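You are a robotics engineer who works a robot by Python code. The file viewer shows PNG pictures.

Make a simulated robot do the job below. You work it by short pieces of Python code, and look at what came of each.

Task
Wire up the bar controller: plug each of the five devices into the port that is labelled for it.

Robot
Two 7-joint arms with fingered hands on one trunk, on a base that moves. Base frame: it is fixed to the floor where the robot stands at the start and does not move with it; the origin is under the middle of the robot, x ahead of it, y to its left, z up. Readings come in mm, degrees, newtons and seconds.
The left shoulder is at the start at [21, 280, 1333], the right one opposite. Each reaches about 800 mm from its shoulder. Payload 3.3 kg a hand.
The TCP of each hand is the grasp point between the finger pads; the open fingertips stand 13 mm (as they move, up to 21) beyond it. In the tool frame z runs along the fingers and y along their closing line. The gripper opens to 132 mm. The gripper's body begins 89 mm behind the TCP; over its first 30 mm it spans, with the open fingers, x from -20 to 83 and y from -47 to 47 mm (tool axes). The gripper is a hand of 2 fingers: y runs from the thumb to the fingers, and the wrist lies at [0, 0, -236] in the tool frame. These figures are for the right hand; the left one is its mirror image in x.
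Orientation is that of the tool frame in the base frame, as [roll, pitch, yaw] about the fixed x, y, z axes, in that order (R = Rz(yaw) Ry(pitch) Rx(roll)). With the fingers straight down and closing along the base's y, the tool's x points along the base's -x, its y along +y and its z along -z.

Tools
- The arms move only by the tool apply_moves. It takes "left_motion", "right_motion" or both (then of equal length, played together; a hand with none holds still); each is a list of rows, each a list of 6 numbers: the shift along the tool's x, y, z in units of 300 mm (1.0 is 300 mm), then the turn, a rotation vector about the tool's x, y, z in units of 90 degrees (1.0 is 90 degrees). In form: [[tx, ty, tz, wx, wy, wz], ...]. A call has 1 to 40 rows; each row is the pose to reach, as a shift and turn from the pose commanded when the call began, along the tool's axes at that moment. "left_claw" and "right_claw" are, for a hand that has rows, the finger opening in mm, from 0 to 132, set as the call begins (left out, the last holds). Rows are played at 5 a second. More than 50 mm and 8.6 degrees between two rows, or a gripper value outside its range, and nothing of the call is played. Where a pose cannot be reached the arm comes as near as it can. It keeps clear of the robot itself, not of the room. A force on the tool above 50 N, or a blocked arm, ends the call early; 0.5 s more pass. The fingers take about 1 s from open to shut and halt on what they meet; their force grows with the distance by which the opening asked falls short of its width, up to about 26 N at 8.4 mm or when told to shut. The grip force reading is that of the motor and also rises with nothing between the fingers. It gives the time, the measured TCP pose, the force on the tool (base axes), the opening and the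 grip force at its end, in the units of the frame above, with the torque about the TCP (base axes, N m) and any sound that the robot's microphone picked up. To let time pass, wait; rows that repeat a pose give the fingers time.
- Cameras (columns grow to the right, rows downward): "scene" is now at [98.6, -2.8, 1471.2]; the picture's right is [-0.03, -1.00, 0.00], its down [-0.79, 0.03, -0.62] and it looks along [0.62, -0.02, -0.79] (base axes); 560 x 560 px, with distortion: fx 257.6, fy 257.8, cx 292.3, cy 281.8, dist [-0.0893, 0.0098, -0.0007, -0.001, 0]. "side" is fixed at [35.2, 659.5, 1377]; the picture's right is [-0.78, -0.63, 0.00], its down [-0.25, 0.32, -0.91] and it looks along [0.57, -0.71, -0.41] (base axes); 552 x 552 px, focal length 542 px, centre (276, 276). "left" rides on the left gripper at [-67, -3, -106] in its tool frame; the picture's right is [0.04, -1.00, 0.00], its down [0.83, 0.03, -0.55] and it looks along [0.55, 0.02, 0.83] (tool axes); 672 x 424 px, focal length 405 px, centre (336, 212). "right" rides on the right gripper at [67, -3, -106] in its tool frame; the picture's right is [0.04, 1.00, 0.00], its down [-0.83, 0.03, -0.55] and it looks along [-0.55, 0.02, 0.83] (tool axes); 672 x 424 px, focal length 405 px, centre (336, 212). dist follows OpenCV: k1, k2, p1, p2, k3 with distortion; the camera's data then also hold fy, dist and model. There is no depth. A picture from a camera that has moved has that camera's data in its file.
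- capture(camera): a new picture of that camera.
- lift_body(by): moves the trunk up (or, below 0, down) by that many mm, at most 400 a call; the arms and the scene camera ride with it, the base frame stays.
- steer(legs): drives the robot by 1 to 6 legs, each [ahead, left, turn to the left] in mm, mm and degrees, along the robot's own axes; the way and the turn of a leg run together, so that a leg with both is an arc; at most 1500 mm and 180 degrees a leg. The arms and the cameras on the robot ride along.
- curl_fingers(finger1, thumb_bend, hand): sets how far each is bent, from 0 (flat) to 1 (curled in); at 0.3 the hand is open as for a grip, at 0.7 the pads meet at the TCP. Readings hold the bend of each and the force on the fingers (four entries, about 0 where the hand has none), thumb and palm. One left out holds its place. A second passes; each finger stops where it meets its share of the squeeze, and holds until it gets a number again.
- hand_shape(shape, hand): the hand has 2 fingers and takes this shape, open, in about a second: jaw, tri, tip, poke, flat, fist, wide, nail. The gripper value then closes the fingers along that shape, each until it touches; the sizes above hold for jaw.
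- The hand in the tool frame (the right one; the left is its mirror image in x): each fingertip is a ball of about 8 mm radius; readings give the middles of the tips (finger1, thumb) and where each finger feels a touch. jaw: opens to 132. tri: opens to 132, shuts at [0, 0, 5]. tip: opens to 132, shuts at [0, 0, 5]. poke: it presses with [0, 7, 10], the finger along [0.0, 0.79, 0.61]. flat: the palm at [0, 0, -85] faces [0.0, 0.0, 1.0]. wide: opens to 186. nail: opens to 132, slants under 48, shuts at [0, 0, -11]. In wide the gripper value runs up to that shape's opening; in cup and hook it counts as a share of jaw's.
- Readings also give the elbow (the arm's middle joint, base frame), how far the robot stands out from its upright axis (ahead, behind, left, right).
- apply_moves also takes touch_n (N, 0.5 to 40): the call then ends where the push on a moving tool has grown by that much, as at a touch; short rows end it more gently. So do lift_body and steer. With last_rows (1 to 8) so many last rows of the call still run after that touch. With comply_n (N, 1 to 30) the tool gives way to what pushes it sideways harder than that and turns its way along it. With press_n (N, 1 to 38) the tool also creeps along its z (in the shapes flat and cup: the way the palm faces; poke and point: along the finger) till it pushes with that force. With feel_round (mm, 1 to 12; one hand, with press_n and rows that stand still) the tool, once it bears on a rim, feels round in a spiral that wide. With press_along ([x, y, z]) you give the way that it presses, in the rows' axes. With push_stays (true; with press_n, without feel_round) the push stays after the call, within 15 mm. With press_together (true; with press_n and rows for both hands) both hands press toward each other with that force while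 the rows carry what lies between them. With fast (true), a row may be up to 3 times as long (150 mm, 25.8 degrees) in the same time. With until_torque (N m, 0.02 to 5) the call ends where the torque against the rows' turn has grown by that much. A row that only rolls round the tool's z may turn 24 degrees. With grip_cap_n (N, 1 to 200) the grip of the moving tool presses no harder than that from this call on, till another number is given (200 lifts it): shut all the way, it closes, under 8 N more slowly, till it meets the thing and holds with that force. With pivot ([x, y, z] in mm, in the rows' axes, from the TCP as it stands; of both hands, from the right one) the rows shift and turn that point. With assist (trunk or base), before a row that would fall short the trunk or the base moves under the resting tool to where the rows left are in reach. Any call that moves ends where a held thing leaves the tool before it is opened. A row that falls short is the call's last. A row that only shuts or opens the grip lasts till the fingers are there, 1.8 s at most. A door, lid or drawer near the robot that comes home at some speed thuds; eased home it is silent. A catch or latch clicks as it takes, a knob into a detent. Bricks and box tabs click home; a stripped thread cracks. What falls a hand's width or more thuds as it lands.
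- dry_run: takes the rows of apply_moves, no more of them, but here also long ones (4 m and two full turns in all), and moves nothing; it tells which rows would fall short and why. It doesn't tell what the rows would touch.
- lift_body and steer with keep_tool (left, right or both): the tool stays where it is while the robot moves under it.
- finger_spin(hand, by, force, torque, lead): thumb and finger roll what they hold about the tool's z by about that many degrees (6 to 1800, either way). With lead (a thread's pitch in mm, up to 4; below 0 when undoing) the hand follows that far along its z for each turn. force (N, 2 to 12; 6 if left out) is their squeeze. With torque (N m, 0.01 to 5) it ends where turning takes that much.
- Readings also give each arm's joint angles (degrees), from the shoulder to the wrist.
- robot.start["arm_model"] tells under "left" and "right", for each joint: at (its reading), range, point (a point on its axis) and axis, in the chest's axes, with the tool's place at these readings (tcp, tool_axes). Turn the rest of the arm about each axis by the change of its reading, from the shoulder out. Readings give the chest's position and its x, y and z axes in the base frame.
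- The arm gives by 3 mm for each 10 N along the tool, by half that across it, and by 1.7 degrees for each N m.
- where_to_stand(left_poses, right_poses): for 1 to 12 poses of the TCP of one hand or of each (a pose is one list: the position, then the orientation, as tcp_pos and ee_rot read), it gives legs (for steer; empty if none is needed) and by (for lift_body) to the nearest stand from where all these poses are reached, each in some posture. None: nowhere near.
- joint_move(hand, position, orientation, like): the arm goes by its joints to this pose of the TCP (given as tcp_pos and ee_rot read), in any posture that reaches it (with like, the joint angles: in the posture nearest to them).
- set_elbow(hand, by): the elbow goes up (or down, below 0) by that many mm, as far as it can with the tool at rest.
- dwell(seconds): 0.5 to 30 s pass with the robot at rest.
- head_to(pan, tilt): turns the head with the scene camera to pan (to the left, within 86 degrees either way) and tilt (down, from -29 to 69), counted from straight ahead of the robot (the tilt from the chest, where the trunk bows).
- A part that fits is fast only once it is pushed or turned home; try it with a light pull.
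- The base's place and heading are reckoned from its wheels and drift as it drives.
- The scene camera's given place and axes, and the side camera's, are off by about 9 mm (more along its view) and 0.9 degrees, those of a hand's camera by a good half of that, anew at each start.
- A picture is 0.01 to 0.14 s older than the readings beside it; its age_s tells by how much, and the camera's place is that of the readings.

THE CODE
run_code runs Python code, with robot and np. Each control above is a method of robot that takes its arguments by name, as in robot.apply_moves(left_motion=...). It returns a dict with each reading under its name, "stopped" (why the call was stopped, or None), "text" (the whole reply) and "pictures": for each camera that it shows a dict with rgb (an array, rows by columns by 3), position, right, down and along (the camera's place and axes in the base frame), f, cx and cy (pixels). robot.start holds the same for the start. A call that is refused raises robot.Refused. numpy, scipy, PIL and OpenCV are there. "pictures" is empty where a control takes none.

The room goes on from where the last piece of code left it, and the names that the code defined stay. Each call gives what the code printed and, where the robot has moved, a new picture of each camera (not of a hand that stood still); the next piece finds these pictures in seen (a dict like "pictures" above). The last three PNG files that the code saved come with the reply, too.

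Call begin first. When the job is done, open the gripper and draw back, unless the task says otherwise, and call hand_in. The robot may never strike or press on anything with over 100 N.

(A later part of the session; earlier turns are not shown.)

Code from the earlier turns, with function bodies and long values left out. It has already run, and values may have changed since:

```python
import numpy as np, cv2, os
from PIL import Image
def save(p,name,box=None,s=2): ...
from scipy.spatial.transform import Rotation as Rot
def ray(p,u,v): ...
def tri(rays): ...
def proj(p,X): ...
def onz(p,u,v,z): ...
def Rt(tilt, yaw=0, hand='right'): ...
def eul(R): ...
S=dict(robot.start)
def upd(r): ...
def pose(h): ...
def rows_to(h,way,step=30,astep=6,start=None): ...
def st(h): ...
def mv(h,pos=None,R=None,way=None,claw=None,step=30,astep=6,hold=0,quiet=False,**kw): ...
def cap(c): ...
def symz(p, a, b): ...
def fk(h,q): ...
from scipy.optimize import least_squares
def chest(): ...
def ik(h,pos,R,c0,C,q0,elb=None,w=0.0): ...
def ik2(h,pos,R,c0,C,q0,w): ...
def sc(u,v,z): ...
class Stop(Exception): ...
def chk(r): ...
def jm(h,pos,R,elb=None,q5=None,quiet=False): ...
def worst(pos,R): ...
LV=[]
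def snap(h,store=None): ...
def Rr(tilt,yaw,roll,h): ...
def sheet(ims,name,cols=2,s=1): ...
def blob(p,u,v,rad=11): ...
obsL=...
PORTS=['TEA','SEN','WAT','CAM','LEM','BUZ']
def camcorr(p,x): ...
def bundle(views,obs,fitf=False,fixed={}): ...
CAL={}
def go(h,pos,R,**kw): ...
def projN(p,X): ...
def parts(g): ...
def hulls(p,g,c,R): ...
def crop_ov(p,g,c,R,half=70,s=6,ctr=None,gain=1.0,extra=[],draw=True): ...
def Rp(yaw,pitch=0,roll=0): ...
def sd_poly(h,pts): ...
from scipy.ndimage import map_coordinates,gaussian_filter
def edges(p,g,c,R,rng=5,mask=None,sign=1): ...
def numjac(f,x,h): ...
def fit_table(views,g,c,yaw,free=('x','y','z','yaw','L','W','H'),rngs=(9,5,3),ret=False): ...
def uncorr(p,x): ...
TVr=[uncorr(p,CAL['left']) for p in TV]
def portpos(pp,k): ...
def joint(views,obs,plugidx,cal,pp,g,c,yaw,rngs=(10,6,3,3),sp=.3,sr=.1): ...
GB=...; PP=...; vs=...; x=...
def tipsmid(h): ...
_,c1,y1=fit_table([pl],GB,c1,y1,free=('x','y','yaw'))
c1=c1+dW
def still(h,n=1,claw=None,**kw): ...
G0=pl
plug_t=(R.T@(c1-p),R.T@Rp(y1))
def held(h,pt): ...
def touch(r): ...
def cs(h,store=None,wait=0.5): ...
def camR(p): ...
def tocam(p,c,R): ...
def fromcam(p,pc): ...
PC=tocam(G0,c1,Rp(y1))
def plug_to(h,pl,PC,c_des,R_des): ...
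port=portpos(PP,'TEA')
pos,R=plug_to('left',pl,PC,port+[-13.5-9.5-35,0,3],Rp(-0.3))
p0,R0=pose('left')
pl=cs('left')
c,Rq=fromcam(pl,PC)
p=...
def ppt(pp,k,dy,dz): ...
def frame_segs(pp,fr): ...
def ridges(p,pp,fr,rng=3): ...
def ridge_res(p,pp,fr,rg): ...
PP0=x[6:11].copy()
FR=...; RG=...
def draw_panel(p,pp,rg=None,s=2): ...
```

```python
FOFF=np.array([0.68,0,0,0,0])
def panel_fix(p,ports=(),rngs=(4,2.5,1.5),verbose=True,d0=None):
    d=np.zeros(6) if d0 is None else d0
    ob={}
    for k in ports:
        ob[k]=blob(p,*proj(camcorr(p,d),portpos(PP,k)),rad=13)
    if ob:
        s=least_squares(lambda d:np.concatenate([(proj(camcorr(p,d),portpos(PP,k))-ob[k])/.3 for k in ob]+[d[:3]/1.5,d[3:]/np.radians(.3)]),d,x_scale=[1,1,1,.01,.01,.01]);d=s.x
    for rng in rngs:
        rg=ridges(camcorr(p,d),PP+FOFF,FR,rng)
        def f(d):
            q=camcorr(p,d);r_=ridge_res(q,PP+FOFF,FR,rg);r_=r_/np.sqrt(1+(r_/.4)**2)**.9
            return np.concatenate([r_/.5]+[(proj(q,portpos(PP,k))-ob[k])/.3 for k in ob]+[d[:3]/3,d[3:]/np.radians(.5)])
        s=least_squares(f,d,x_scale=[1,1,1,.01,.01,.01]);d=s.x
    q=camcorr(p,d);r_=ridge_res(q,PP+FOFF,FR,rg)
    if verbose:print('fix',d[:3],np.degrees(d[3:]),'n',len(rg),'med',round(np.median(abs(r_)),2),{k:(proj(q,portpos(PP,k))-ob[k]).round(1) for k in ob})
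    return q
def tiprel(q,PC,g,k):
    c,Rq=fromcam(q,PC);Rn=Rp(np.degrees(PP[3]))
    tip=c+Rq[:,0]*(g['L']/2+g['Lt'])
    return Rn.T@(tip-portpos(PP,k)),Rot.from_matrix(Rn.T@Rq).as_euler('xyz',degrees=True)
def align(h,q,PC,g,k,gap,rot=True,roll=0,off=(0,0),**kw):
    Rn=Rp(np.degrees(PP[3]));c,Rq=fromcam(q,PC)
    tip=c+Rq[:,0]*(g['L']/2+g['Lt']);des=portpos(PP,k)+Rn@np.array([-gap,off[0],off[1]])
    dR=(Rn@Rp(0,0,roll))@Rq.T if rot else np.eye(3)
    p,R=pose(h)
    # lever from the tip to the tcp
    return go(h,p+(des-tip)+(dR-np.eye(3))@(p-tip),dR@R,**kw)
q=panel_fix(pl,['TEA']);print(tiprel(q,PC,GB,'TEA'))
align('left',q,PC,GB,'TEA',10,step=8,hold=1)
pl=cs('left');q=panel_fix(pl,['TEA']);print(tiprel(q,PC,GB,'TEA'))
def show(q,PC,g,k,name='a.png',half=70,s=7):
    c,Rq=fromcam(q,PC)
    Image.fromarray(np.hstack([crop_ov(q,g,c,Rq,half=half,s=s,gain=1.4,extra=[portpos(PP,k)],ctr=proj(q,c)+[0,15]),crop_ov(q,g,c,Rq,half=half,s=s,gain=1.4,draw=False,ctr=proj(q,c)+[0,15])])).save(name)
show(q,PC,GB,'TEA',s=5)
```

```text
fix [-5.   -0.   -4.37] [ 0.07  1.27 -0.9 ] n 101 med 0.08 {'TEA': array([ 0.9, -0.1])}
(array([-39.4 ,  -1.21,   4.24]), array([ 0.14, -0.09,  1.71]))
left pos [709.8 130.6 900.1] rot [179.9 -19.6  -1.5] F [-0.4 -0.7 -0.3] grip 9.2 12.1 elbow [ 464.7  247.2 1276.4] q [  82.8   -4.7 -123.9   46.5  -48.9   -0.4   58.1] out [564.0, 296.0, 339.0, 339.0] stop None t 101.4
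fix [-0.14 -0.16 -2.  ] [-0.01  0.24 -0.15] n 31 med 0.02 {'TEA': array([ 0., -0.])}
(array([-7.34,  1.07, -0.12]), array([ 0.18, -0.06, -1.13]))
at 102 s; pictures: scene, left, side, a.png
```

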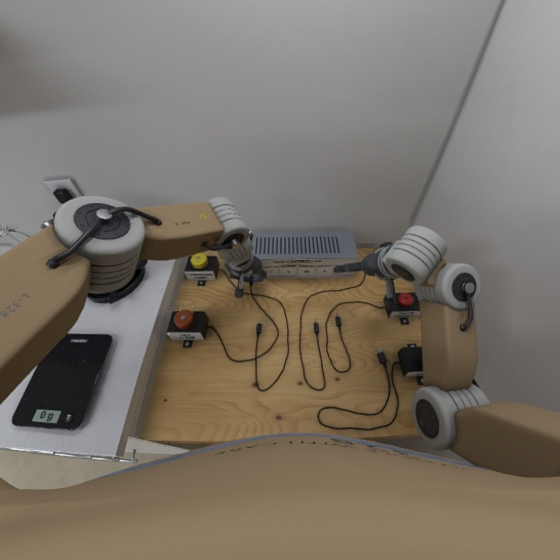

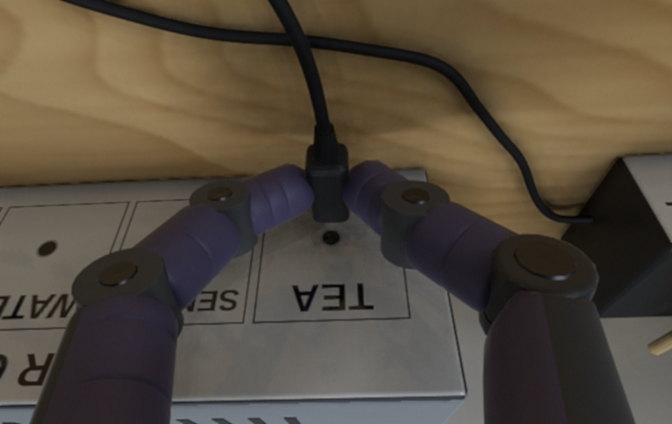

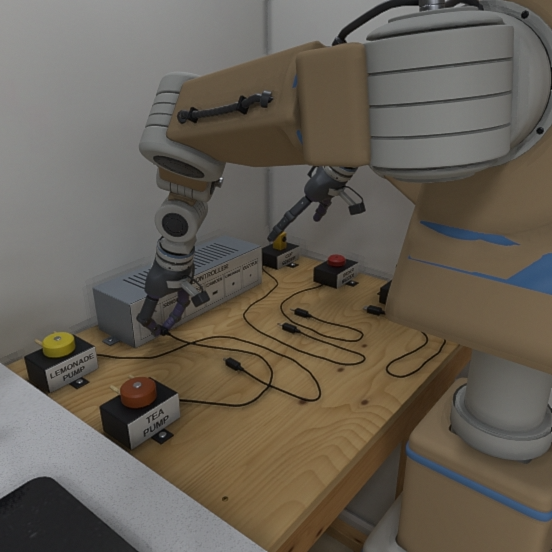

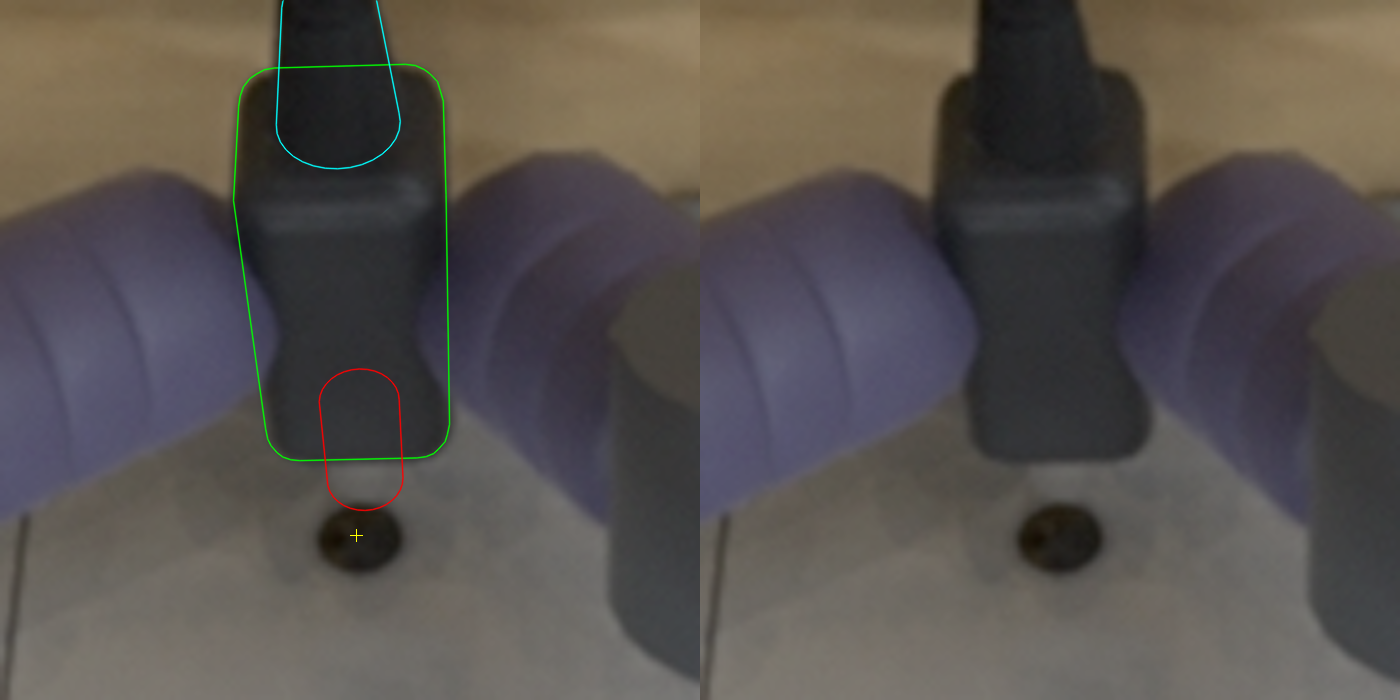

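```python
def ridges(p,pp,fr,rng=3):
    rgb=gaussian_filter(p['rgb'].astype(float),(1.2,1.2,0))
    img=gaussian_filter(p['rgb'].astype(float).mean(2),0.6);out=[]
    m=rgb.mean(2);ok=(m>45)&(abs(rgb[...,0]-rgb[...,2])<0.22*m)&(rgb[...,2]-rgb[...,1]<0.06*m)
    for j,(A,B) in enumerate(frame_segs(pp,fr)):
        if min((A-p['position'])@p['along'],(B-p['position'])@p['along'])<30: continue
        a,b=proj(p,A),proj(p,B);L=np.linalg.norm(b-a)
        if L<25: continue
        e=(b-a)/L;n=np.array([e[1],-e[0]])
        for s_ in np.arange(5,L-5,3):
            t=np.arange(-rng-2.5,rng+2.51,.25);q=a+e*s_+t[:,None]*n
            if q.min()<3 or q[:,0].max()>669 or q[:,1].max()>421: continue
            if not ok[q[:,1].astype(int),q[:,0].astype(int)].all(): continue
            v=np.mean([map_coordinates(img,[q[:,1]-.5+o*e[1],q[:,0]-.5+o*e[0]],order=3,prefilter=False) for o in(-1,0,1)],0)
            rd=(v[:-20]+v[20:])/2-v[10:-10];tt=t[10:-10]
            ks=[k for k in range(1,len(rd)-1) if rd[k]>=rd[k-1] and rd[k]>=rd[k+1] and rd[k]>0.05*v.max() and abs(v[k]-v[k+20])<0.8*rd[k]+1]
            if not ks: continue
            k=min(ks,key=lambda k:abs(tt[k]));dd=(rd[k-1]-rd[k+1])/(2*(rd[k-1]-2*rd[k]+rd[k+1])-1e-9)
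            out.append((j,*(a+e*s_+(tt[k]+.25*dd)*n)))
    return np.array(out)
blob0=blob
def blob(p,u,v,rad=13):
    c=blob0(p,u,v,rad)
    img=gaussian_filter(p['rgb'].astype(float).mean(2),0.6)
    for it in range(2):
        pts=[];t=np.arange(1.5,rad+6,.25)
        for a in np.linspace(0,2*np.pi,32,endpoint=False):
            q=c+t[:,None]*[np.cos(a),np.sin(a)];v_=map_coordinates(img,[q[:,1]-.5,q[:,0]-.5],order=3,prefilter=False)
            g=np.gradient(v_);ks=[k for k in range(1,len(g)-1) if g[k]>=g[k-1] and g[k]>=g[k+1] and g[k]>.6*g.max()]
            pts.append(q[ks[0] if ks else np.argmax(g)])
        pts=np.array(pts);mid=(pts[:16]+pts[16:])/2
        c=c+2*(np.median(mid,0)*.5+mid.mean(0)*.5-c)
    return c
q=panel_fix(pl,['TEA','WAT']);print(tiprel(q,PC,GB,'TEA'))
Image.fromarray(draw_panel(q,PP+FOFF,ridges(q,PP+FOFF,FR,1.5))).save('b.png')
show(q,PC,GB,'TEA',s=5)
```

```text
fix [-4.16  2.33 -2.92] [ 1.04  1.57 -0.06] n 80 med 0.15 {'TEA': array([0.7, 0.1]), 'WAT': array([0.8, 0.2])}
(array([-8.2 ,  0.5 ,  0.22]), array([ 1.09,  0.94, -0.11]))
at 102 s; pictures: b.png, a.png
```

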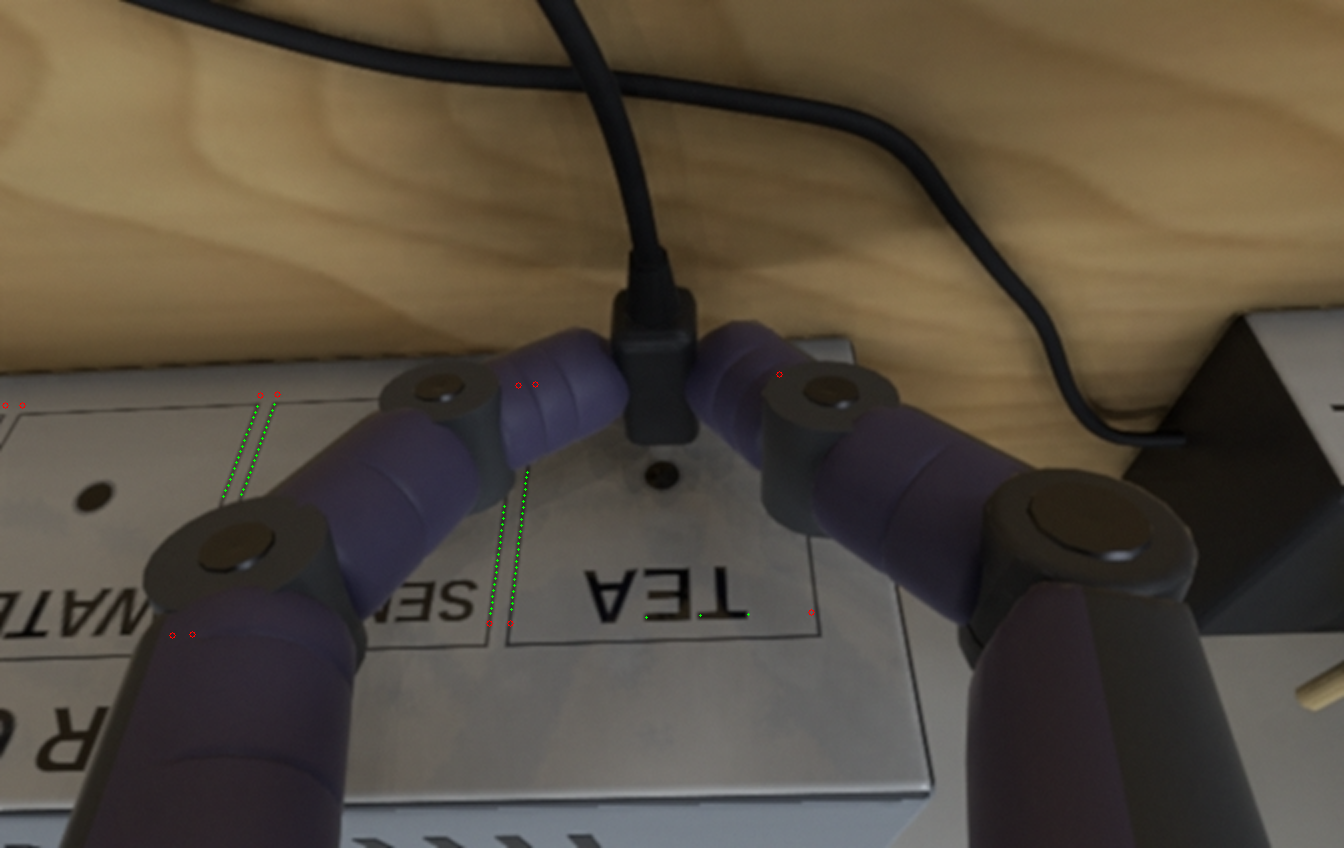

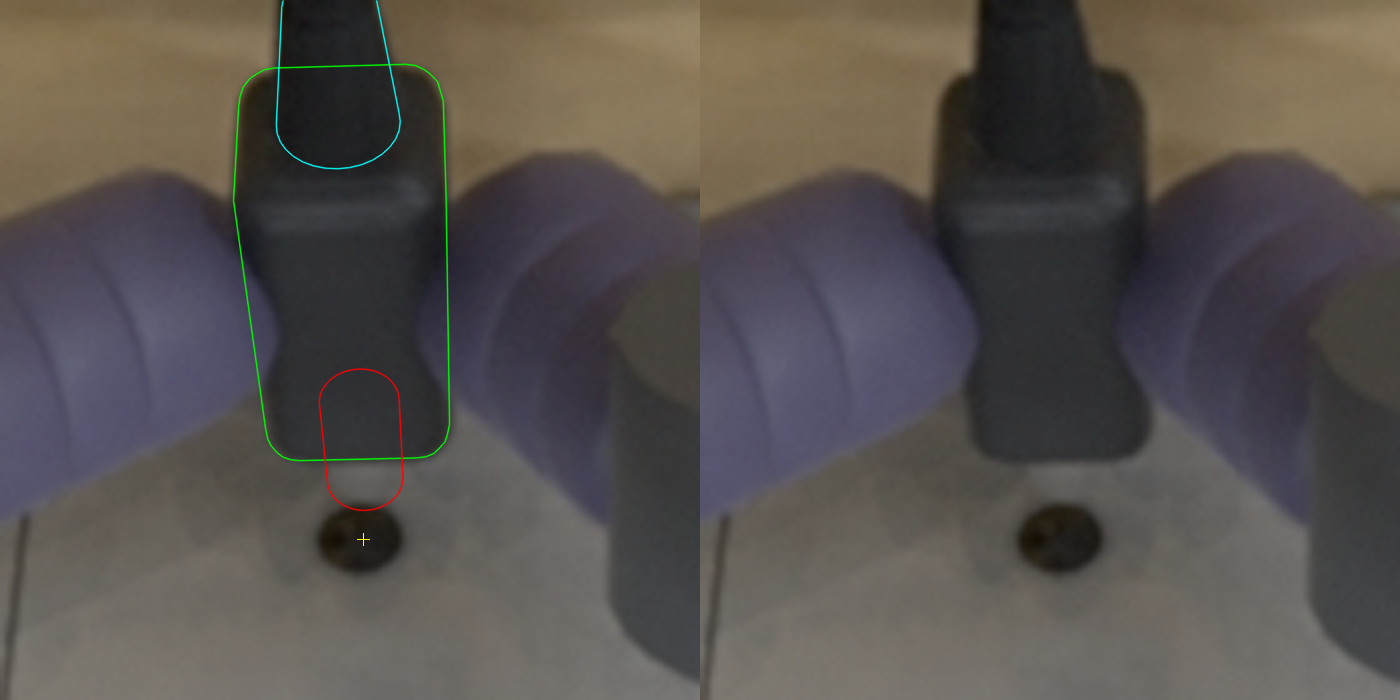

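```python
PP=PP.copy();FR=np.array([25.47,25.47,-21.29,31.62]);FOFF=np.array([0.28,0,0,0,0])
q=panel_fix(pl,['TEA','WAT']);print(tiprel(q,PC,GB,'TEA'))
Image.fromarray(draw_panel(q,PP+FOFF,ridges(q,PP+FOFF,FR,1.5))).save('b.png')
for p_,o in zip(LV,obsL):
    _=panel_fix(camcorr(p_,CAL['left']),[k for k in o if k in PORTS[:3]])
```

```text
fix [ 0.35 -0.26  0.65] [-0.01 -0.04  0.03] n 237 med 0.05 {'TEA': array([0.1, 0. ]), 'WAT': array([ 0.1, -0.1])}
(array([-5.28,  0.71, -1.77]), array([ 0.16, -0.06, -1.47]))
fix [-0.31  0.87  0.25] [ 0.03  0.08 -0.03] n 340 med 0.04 {'TEA': array([-0. , -0.1]), 'SEN': array([0.1, 0. ]), 'WAT': array([ 0. , -0.1])}
fix [-0.12 -0.22  0.44] [ 0.04  0.05 -0.02] n 349 med 0.05 {'TEA': array([ 0., -0.]), 'SEN': array([0.1, 0.1])}
fix [-0.2  -0.68  0.03] [ 0.05  0.12 -0.02] n 489 med 0.03 {'SEN': array([0.1, 0. ]), 'WAT': array([-0. , -0.1])}
fix [-0.28 -0.17 -0.5 ] [0.08 0.03 0.11] n 231 med 0.05 {'TEA': array([0., 0.]), 'SEN': array([0.1, 0.1]), 'WAT': array([ 0., -0.])}
fix [-0.87  0.98 -0.12] [-0.07  0.04 -0.09] n 461 med 0.03 {'TEA': array([ 0., -0.]), 'SEN': array([0., 0.]), 'WAT': array([ 0. , -0.1])}
fix [-0.66  0.41  0.93] [-0.03  0.04  0.02] n 331 med 0.05 {'TEA': array([ 0., -0.]), 'SEN': array([0., 0.])}
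fix [-2.54  0.51  0.17] [-0.09  0.09 -0.02] n 392 med 0.08 {'TEA': array([ 0., -0.]), 'SEN': array([0., 0.]), 'WAT': array([-0. , -0.1])}
at 102 s; pictures: b.png
```

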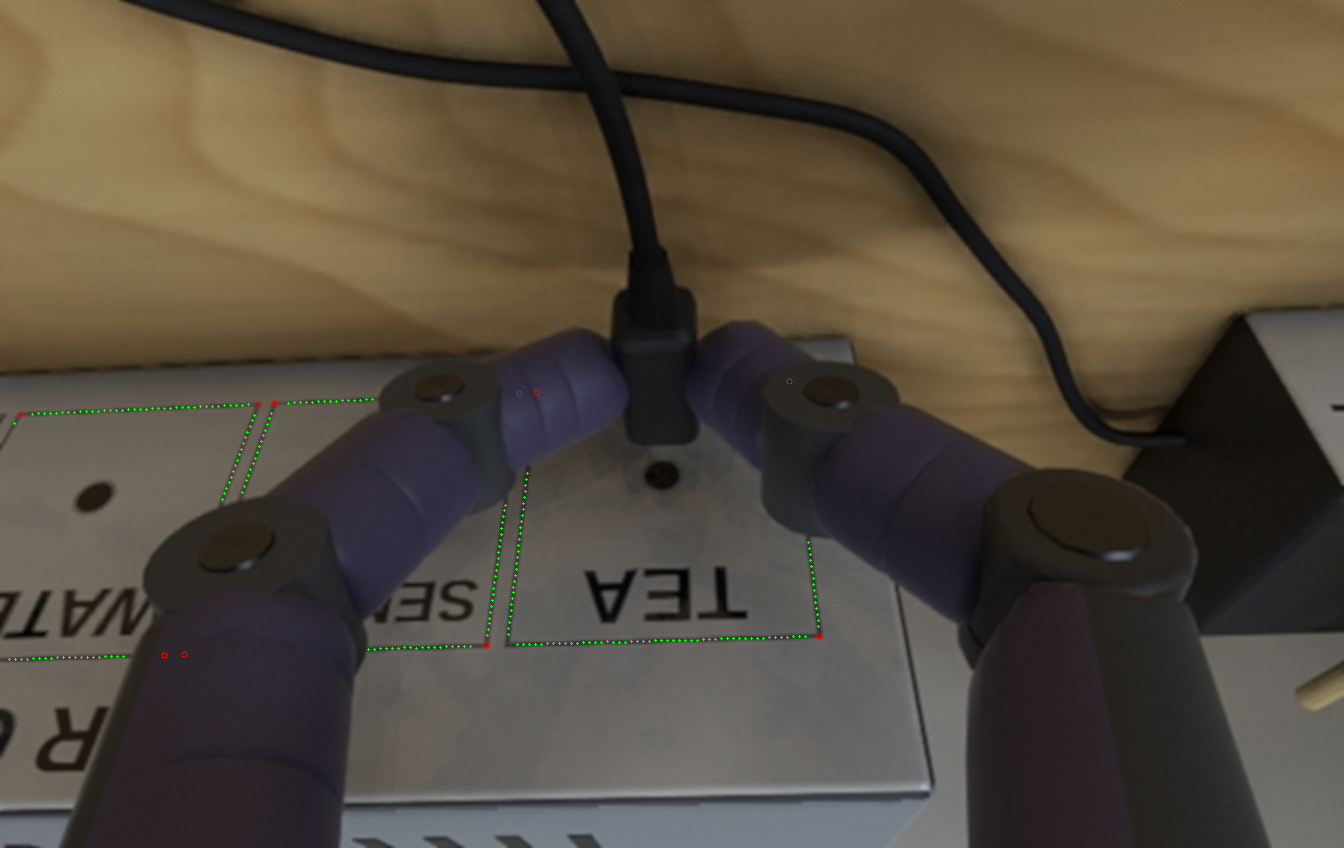

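```python
def fingermask(p):
    rgb=gaussian_filter(p['rgb'].astype(float),(1.2,1.2,0));m=rgb.mean(2)
    k=(rgb[...,2]-rgb[...,1]>0.2*m+1)
    return cv2.dilate(k.astype(np.uint8),np.ones((5,5),np.uint8))>0
def refit(p,PC,g,sd=(1,1,1.0,1,1.5,1.5),rngs=(4,2.5,2),verbose=True):
    mask=fingermask(p);x=np.zeros(6)
    def mk(x): return (PC[0]+x[:3],PC[1]@Rot.from_rotvec(np.radians(x[3:])).as_matrix())
    for rng in rngs:
        pts=edges(p,g,*fromcam(p,mk(x)),rng,mask)
        def f(x):
            r_=sd_poly(hulls(p,g,*fromcam(p,mk(x)))[0].astype(float),pts)
            return np.concatenate([r_/np.sqrt(1+(r_/.4)**2)**.7/.5,x/np.array(sd)])
        for it in range(4): x=x-np.linalg.lstsq(numjac(f,x,[.03]*3+[.1]*3),f(x),rcond=None)[0]
    if verbose:print('refit',x,len(pts),'med',np.median(abs(sd_poly(hulls(p,g,*fromcam(p,mk(x)))[0].astype(float),pts))).round(2))
    return mk(x)
PC2=refit(pl,PC,GB);print(tiprel(q,PC2,GB,'TEA'))
PC2=refit(pl,PC,GB,sd=(1,1,5,3,3,3));print(tiprel(q,PC2,GB,'TEA'))
align('left',q,PC,GB,'TEA',5,step=8,hold=1)
pl=cs('left');q=panel_fix(pl,['TEA','WAT']);print(tiprel(q,PC,GB,'TEA'))
show(q,PC,GB,'TEA',s=5)
```

```text
refit [0.1  0.17 0.37 0.29 1.19 0.64] 45 med 0.24
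(array([-4.87,  1.04, -2.33]), array([ 0.45,  1.13, -0.83]))
refit [0.09 0.12 0.88 0.87 0.5  0.7 ] 46 med 0.13
(array([-4.49,  1.03, -2.38]), array([ 1.03,  0.43, -0.76]))
left pos [709.5 129.6 901.4] rot [179.4 -19.7  -0.1] F [-0.8  0.3 -0.1] grip 9.3 11.5 elbow [ 465.6  249.7 1278.6] q [  82.8   -4.7 -123.3   46.4  -49.3   -0.6   59.2] out [563.0, 296.0, 339.0, 338.0] stop None t 102.4
fix [-1.24  0.51  1.17] [ 0.09  0.12 -0.05] n 239 med 0.06 {'TEA': array([-0.2, -1. ]), 'WAT': array([ 0. , -0.2])}
(array([-5.47, -0.59, -0.05]), array([-0.31,  0.08, -0.13]))
at 103 s; pictures: scene, side, a.png
```

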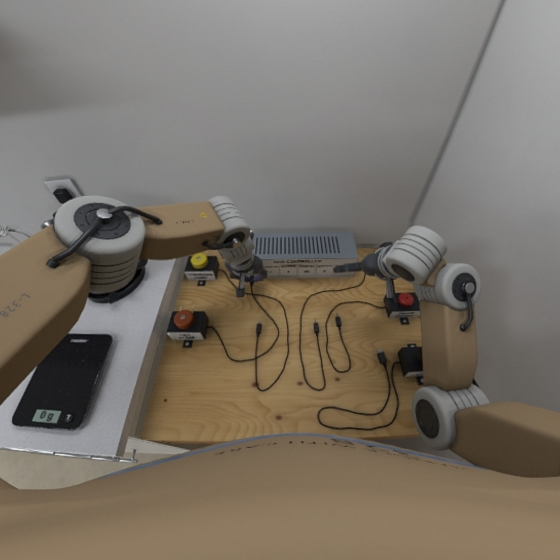

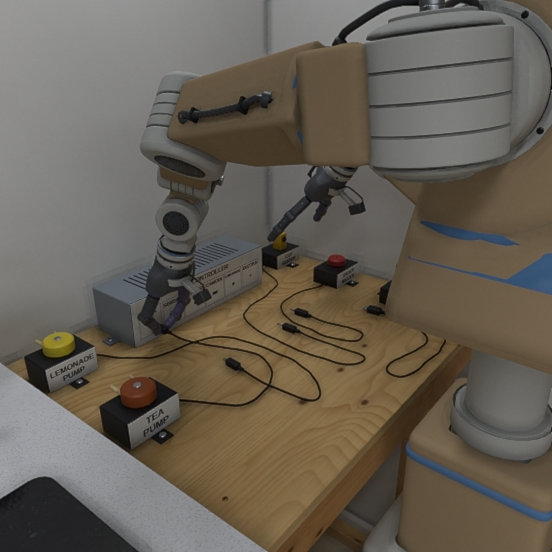

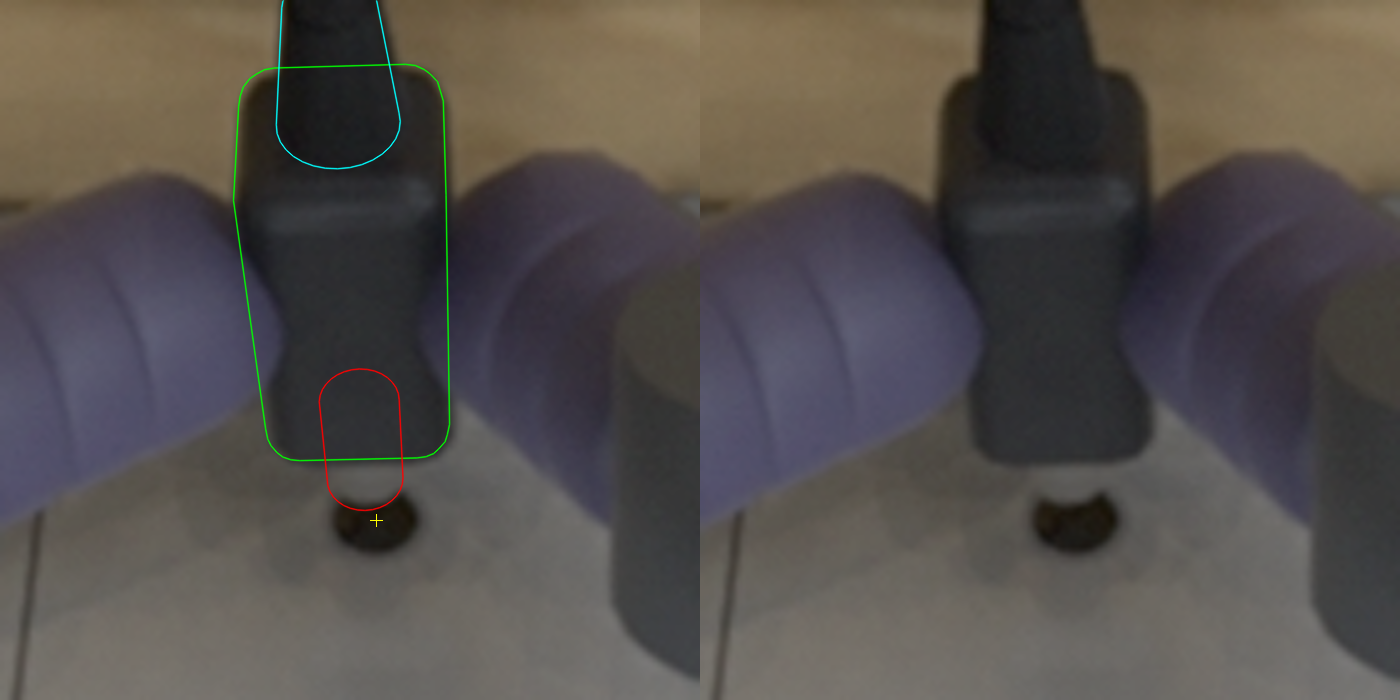

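```python
PC=refit(pl,PC,GB,sd=(1,1,.7,1,1,1.5));q=panel_fix(pl,['WAT']);print(tiprel(q,PC,GB,'TEA'))
align('left',q,PC,GB,'TEA',2,rot=False,step=8,hold=1)
pl=cs('left');q=panel_fix(pl,['WAT']);print(tiprel(q,PC,GB,'TEA'))
def nrm(): return Rp(np.degrees(PP[3]))
def shift(h,d,step=1,hold=3,**kw):
    p,R=pose(h);return mv(h,p+nrm()@np.array(d,float),R,step=step,hold=hold,quiet=True,**kw)
F0=np.array(S['left_wrist_force']);print('F0',F0)
for i in range(4):
    r=shift('left',[1.5,0,0]);pl=cs('left');q=panel_fix(pl,['WAT'],verbose=False)
    Fv=np.array(S['left_wrist_force']);print(i,*tiprel(q,PC,GB,'TEA'),Fv,touch(r))
    if np.linalg.norm(Fv-F0)>3 or r['stopped']:break
show(q,PC,GB,'TEA',s=5)
```

```text
refit [ 0.25  0.25  0.13 -0.27  0.86  0.25] 46 med 0.24
fix [-1.06  0.33  1.26] [-0.    0.06 -0.01] n 239 med 0.05 {'WAT': array([ 0.1, -0.1])}
(array([-5.11, -0.25, -0.28]), array([-0.59,  0.86,  0.05]))
left pos [713.6 129.8 902.1] rot [179.4 -19.6   0. ] F [-0.2  0.7 -0.1] grip 9.9 11.3 elbow [ 462.5  247.3 1279.9] q [  82.6   -5.3 -123.5   44.5  -49.3    0.4   58.5] out [567.0, 296.0, 338.0, 338.0] stop None t 103.6
fix [0.32 0.73 0.77] [0.08 0.1  0.  ] n 240 med 0.05 {'WAT': array([ 0.1, -0.1])}
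(array([-1.72,  0.43,  0.21]), array([-0.59,  0.87,  0.03]))
F0 [-0.4 -0.2 -1.1]
0 [-0.79  0.51  0.42] [-0.59  0.85  0.01] [-0.1 -0.2  0.4] ['left_touch: [[0.2, 7.1, 4.9], [0.3, -6.0, 3.1]]']
1 [0.61 0.53 0.3 ] [-0.59  0.9   0.02] [-1.8  0.4 -0.2] ['left_touch: [[-0.4, 7.6, 3.8], [0.5, -5.1, 2.8]]']
2 [2.   0.66 0.61] [-0.58  0.94  0.  ] [-2.8  0.2 -0.2] ['left_touch: [[-0.2, 8.0, 4.2], [0.5, -4.9, 5.0]]']
3 [2.63 0.66 0.59] [-0.6   1.04 -0.03] [-4.9  0.7 -0.1] ['left_touch: [[0.4, 8.4, 4.4], [0.4, -5.2, 3.7]]']
at 111 s; pictures: scene, left, side, a.png
```

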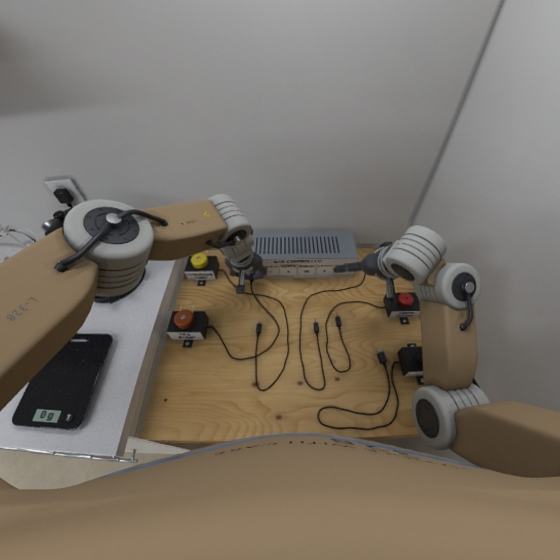

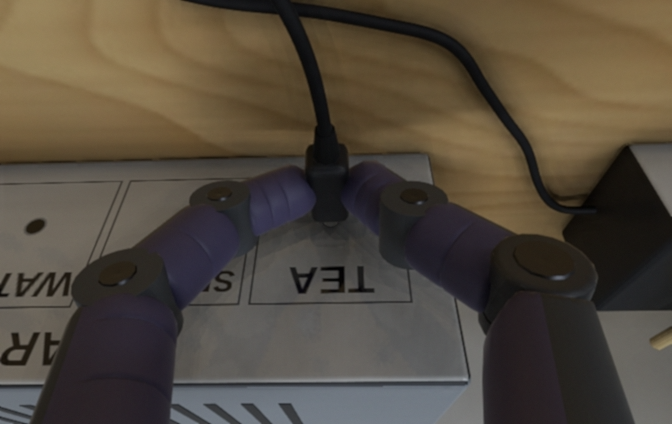

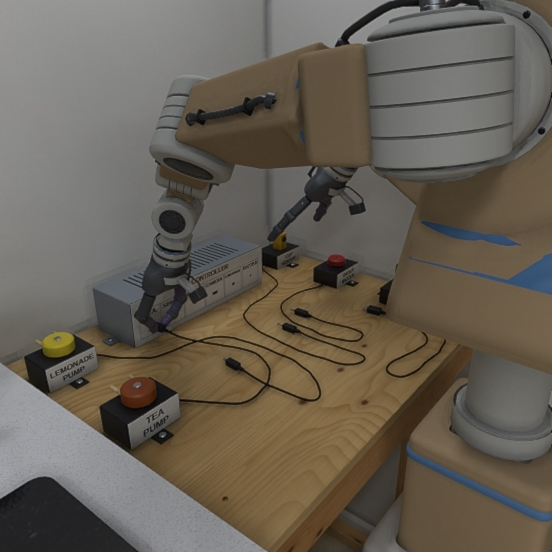

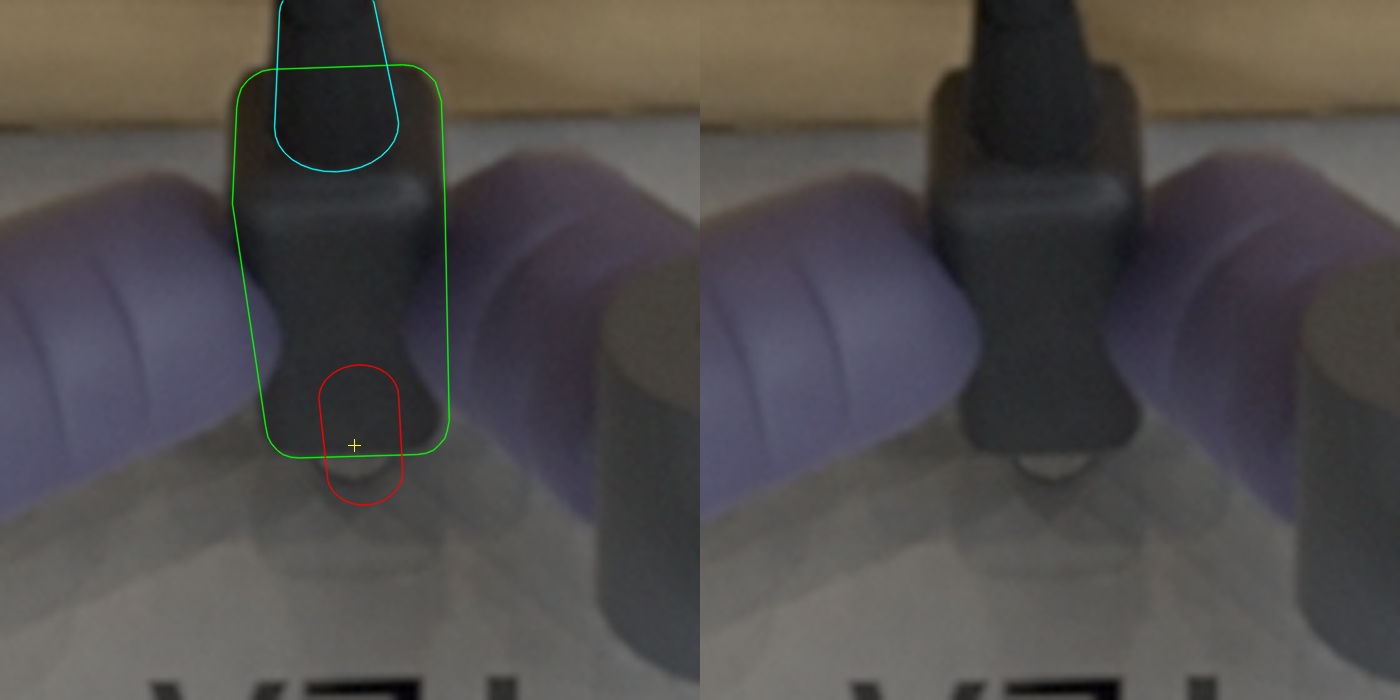

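```python
for i in range(9):
    r=shift('left',[1.3,-0.1*(i<3),-0.1*(i<3)]);pl=cs('left');q=panel_fix(pl,['WAT'],verbose=False)
    PCn=refit(pl,PC,GB,sd=(1,1,.5,1,1,1.5),verbose=False)
    Fv=np.array(S['left_wrist_force']);tr=tiprel(q,PCn,GB,'TEA');print(i,tiprel(q,PC,GB,'TEA')[0],*tr,Fv,S['left_grip_width'],S['left_gripper_force'],[l for l in r['text'].split('\n') if not l.startswith(('left_','right_','time','trunk','robot x','stands','chest','head','stops'))])
    if np.linalg.norm(Fv)>14 or r['stopped']:break
show(q,PC,GB,'TEA',s=5)
```

```text
0 [3.87 0.53 0.12] [3.57 0.14 0.05] [-0.87  1.26 -0.2 ] [-7.3  0.5  0.6] 10.4 26.0 ["left joints allow a turn about the tool's z of: [240.0, -250.0]"]
1 [4.54 0.37 0.17] [4.17 0.35 0.24] [0.11 1.02 0.51] [-6.9  0.8  0.1] 10.4 25.9 ["left joints allow a turn about the tool's z of: [240.0, -250.0]"]
2 [ 4.82  0.37 -0.01] [ 4.46  0.08 -0.05] [-0.85  1.23 -0.07] [-10.5   1.2   1.8] 10.4 25.9 ["left joints allow a turn about the tool's z of: [240.0, -250.0]"]
3 [ 5.85  0.23 -0.3 ] [ 5.97 -0.77 -0.26] [-0.22  1.26 -3.87] [-11.5   1.7   1.4] 10.9 25.5 ["left joints allow a turn about the tool's z of: [240.0, -240.0]"]
4 [ 7.53  0.48 -0.28] [ 7.5   0.14 -0.15] [-0.74  0.97  0.28] [-9.3  1.6  0.8] 11.0 25.9 ["left joints allow a turn about the tool's z of: [240.0, -250.0]"]
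5 [ 9.55  0.44 -0.72] [ 9.55 -0.01 -0.47] [-0.9   0.79  0.1 ] [-8.7 -0.2  1.4] 11.0 25.7 ["left joints allow a turn about the tool's z of: [240.0, -240.0]", 'heard: snap']
6 [ 9.75  0.51 -0.64] [ 9.69 -0.06 -0.41] [-0.98  0.72 -0.21] [-10.1   0.7   1.7] 11.0 25.8 ["left joints allow a turn about the tool's z of: [240.0, -110.0]"]
7 [10.03  0.46 -0.84] [10.08  0.51 -0.51] [-0.57  0.97 -0.18] [-13.1   1.8   2.5] 11.0 26.0 ["left joints allow a turn about the tool's z of: [240.0, -140.0]"]
8 [10.26  0.3  -0.97] [ 9.49 -0.03 -0.34] [-0.63  0.52  0.03] [-17.1   2.9   2. ] 11.3 26.5 ["left joints allow a turn about the tool's z of: [240.0, -130.0]"]
at 125 s; pictures: scene, left, side, a.png
```

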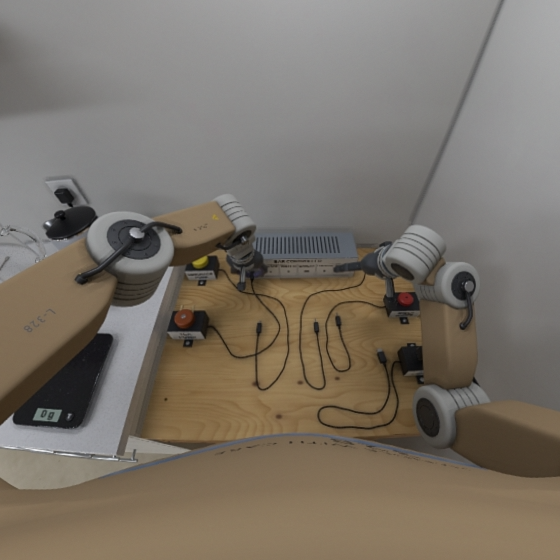

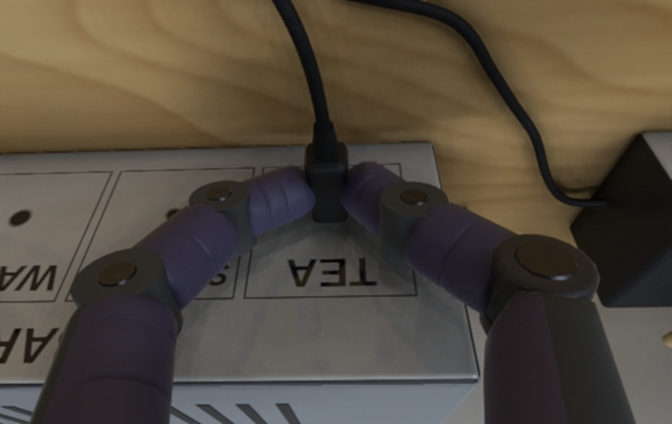

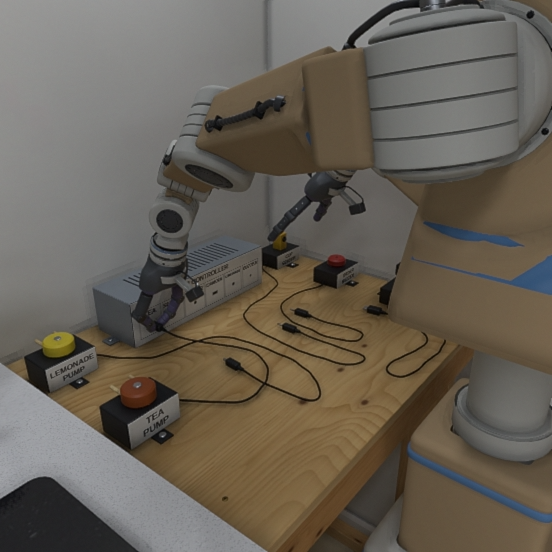

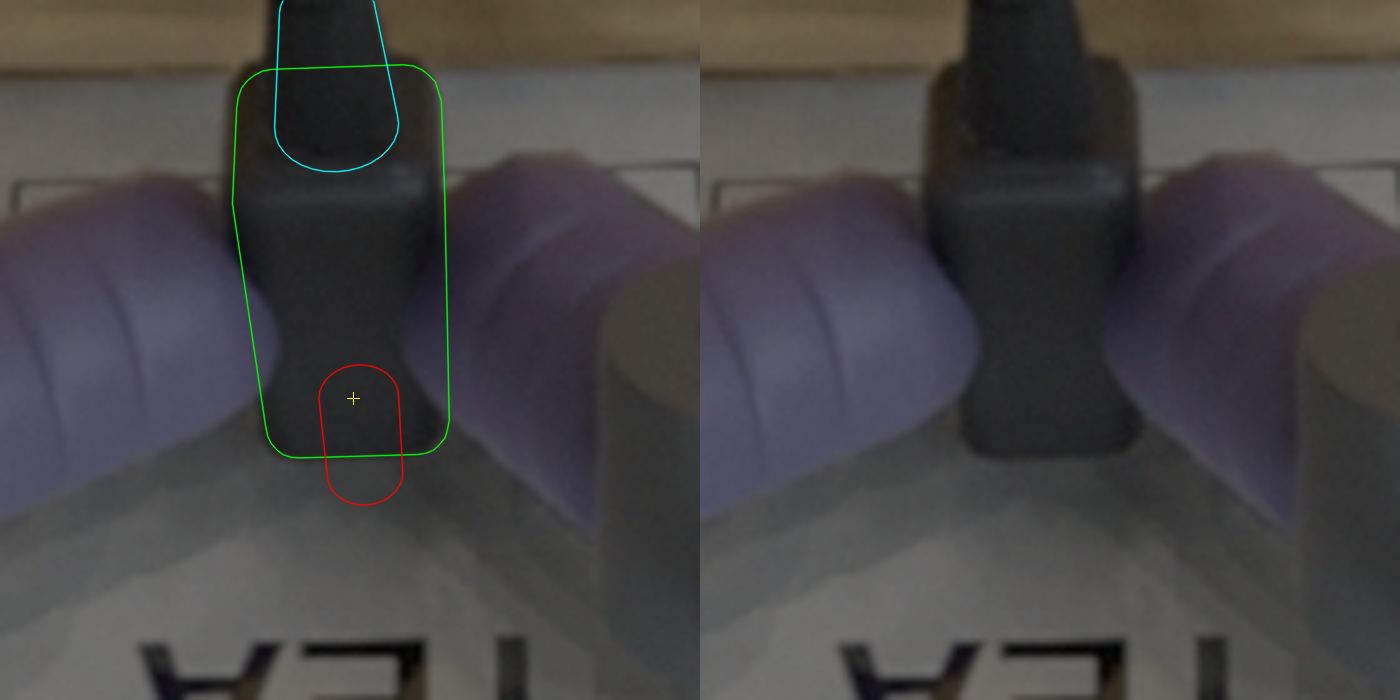

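```python
def extra(r): return [l for l in r['text'].split('\n') if not l.startswith(('left_','right_','time','trunk','robot x','stands','chest','head','stops','left joints','right joints'))]
def relax(h,target=0.0,n=10):
    for i in range(n):
        upd(robot.dwell(seconds=.6));Fv=nrm().T@np.array(S[h+'_wrist_force'])
        print('  F',Fv,end='')
        if Fv[0]>target-0.7: break
        d=np.clip((Fv-[target,0,0])*[.25,.15,.15],-2,2);r=shift(h,d,hold=1);print(extra(r),end='')
    print()
relax('left',2.0)
pl=cs('left');q=panel_fix(pl,['WAT'],verbose=False);print(tiprel(q,refit(pl,PC,GB,sd=(1,1,.5,1,1,1.5)),GB,'TEA'));st('left')
shift('left',[.4,0,0],hold=1)
chk(still('left',5,claw=30))
p,R=pose('left')
go('left',p+[-12,0,30],R,step=8)
pl=cs('left');save(pl,'a.png',None,2)
```

```text
F [-17.11   2.31   1.9 ][]  F [-14.21   2.22   0.6 ][]  F [-7.    0.26 -1.4 ][]  F [-3.1  -0.42 -2.2 ][]  F [ 3.7  -0.68 -2.4 ]
refit [-0.26  0.22 -0.05 -0.05 -0.2  -0.25] 5 med 0.11
(array([8.83, 0.58, 0.48]), array([-0.7 ,  0.53, -0.18]))
left pos [723.9 130.6 902.4] rot [179.3 -19.8   0. ] F [ 4.1 -0.4 -1.5] grip 9.9 26.4 elbow [ 459.2  239.9 1273.7] q [  81.4   -7.4 -124.3   38.3  -49.     3.3   56. ] out [577.0, 296.0, 338.0, 339.0] stop None t 133.2
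left pos [722.5 129.6 901.6] rot [179.4 -19.6   0. ] F [-0.1  0.4  1.2] grip 31.4 0.2 elbow [ 462.8  237.7 1272.2] q [  81.3   -7.7 -124.5   37.6  -49.1    3.8   55.8] out [576.0, 296.0, 338.0, 338.0] stop None t 135.7
left pos [711.  130.3 931.3] rot [179.4 -19.6   0. ] F [ 0.3  0.6 -0.3] grip 31.4 0.1 elbow [ 470.8  260.7 1300.9] q [  86.8   -2.4 -119.8   51.7  -53.2   -1.8   60. ] out [564.0, 296.0, 340.0, 338.0] stop None t 137.8
at 138 s; pictures: scene, left, side, a.png
```

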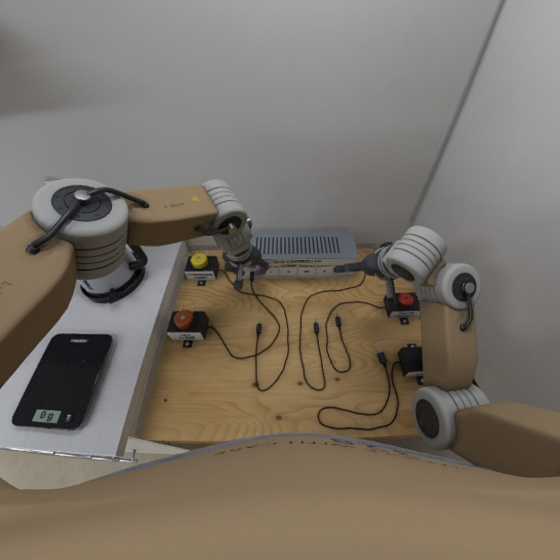

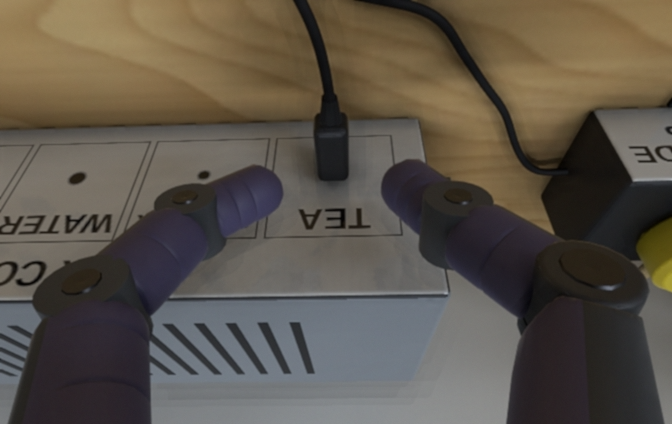

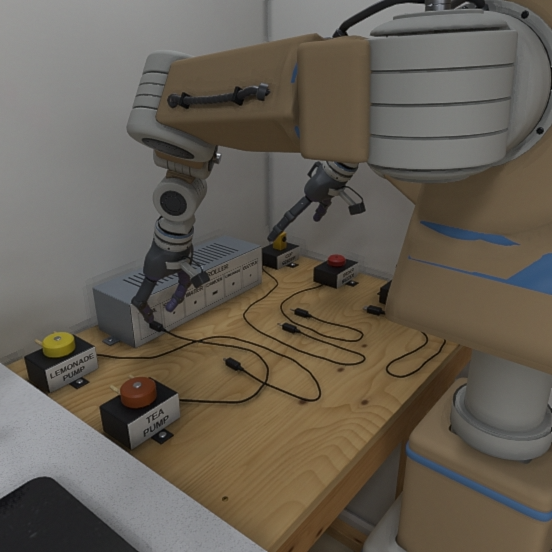

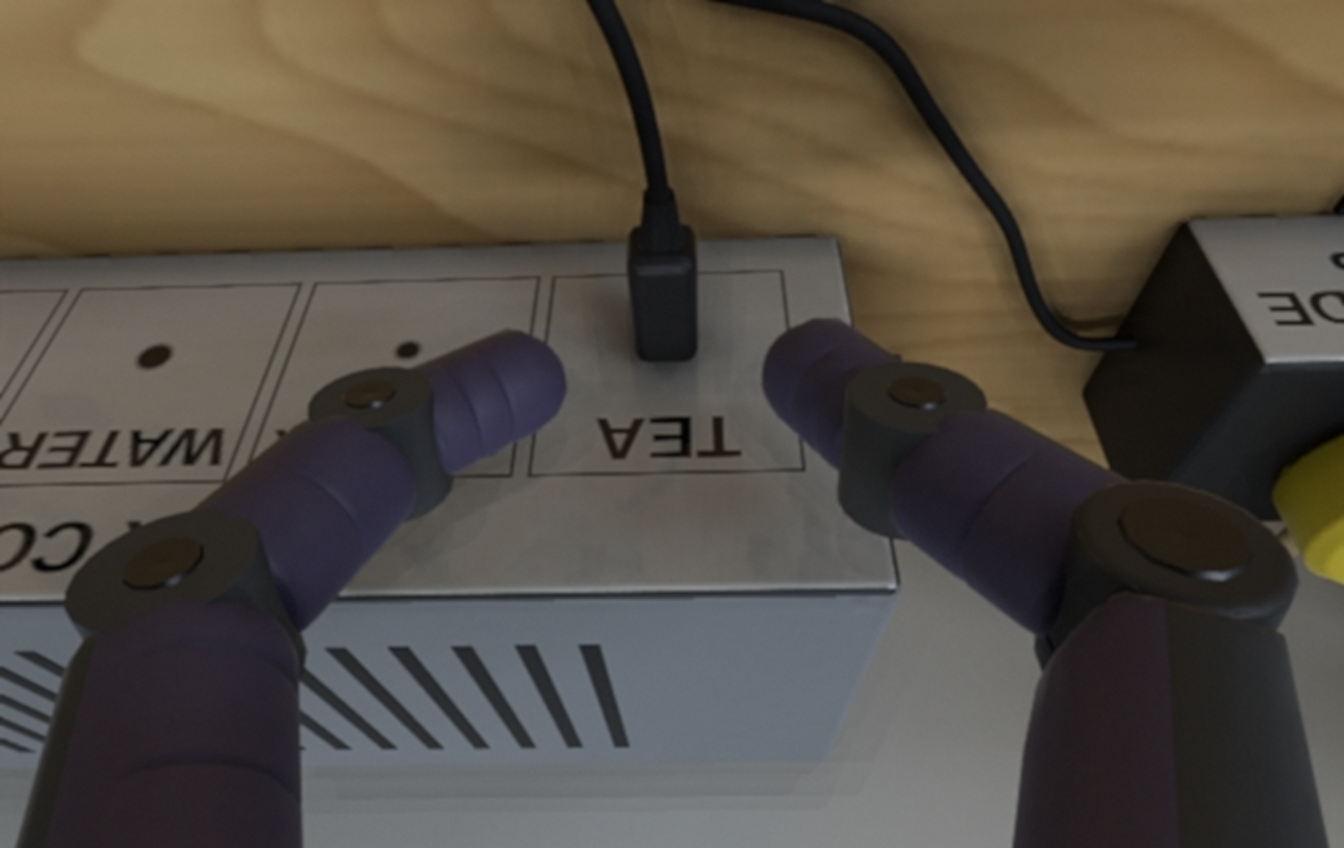

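```python
def seat(q,g,k,free=('x',)):
    c=portpos(PP,k)-nrm()[:,0]*g['L']/2
    g2,c2,y2=fit_table([q],g,c,np.degrees(PP[3]),free=free,rngs=(5,3,2))
    print(k,'gap of body to panel',(nrm().T@(c-c2)).round(2));return c2
q=panel_fix(pl,['WAT','SEN']);c2=seat(q,GB,'TEA',('x','y'))
ims=[crop_ov(q,GB,c2,nrm(),half=60,s=5,gain=1.4)]
go('left',[690,135,925],Rt(22,-45,'left'),claw=60,hold=2)
pl=cs('left');q=panel_fix(pl,['WAT','SEN']);c2=seat(q,GB,'TEA',('x','z'))
ims.append(crop_ov(q,GB,c2,nrm(),half=60,s=5,gain=1.4));ims.append(crop_ov(q,GB,c2,nrm(),half=60,s=5,gain=1.4,draw=False))
sheet(ims,'a.png',3)
```

```text
fix [-1.    1.08  0.41] [-0.03 -0.02  0.1 ] n 316 med 0.06 {'WAT': array([ 0.1, -0.1]), 'SEN': array([0.1, 0.1])}
{'x': 726.87, 'y': 129.16} rms 0.235 [73]
TEA gap of body to panel [ 0.23 -0.16  0.  ]
left pos [690.1 133.9 926.9] rot [-179.5  -21.9  -45. ] F [ 0.3 -0.6  0.2] grip 60.0 0.0 elbow [ 469.8  330.5 1312.6] q [  89.    11.  -124.9   67.   -35.5    4.9   18.5] out [575.0, 296.0, 389.0, 337.0] stop None t 140.8
fix [-0.99  0.28 -1.02] [0.11 0.2  0.02] n 313 med 0.05 {'WAT': array([-0.3,  0.1]), 'SEN': array([0., 0.])}
{'x': 726.88, 'z': 896.51} rms 0.204 [66]
TEA gap of body to panel [0.22 0.   0.08]
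at 141 s; pictures: scene, left, side, a.png
```

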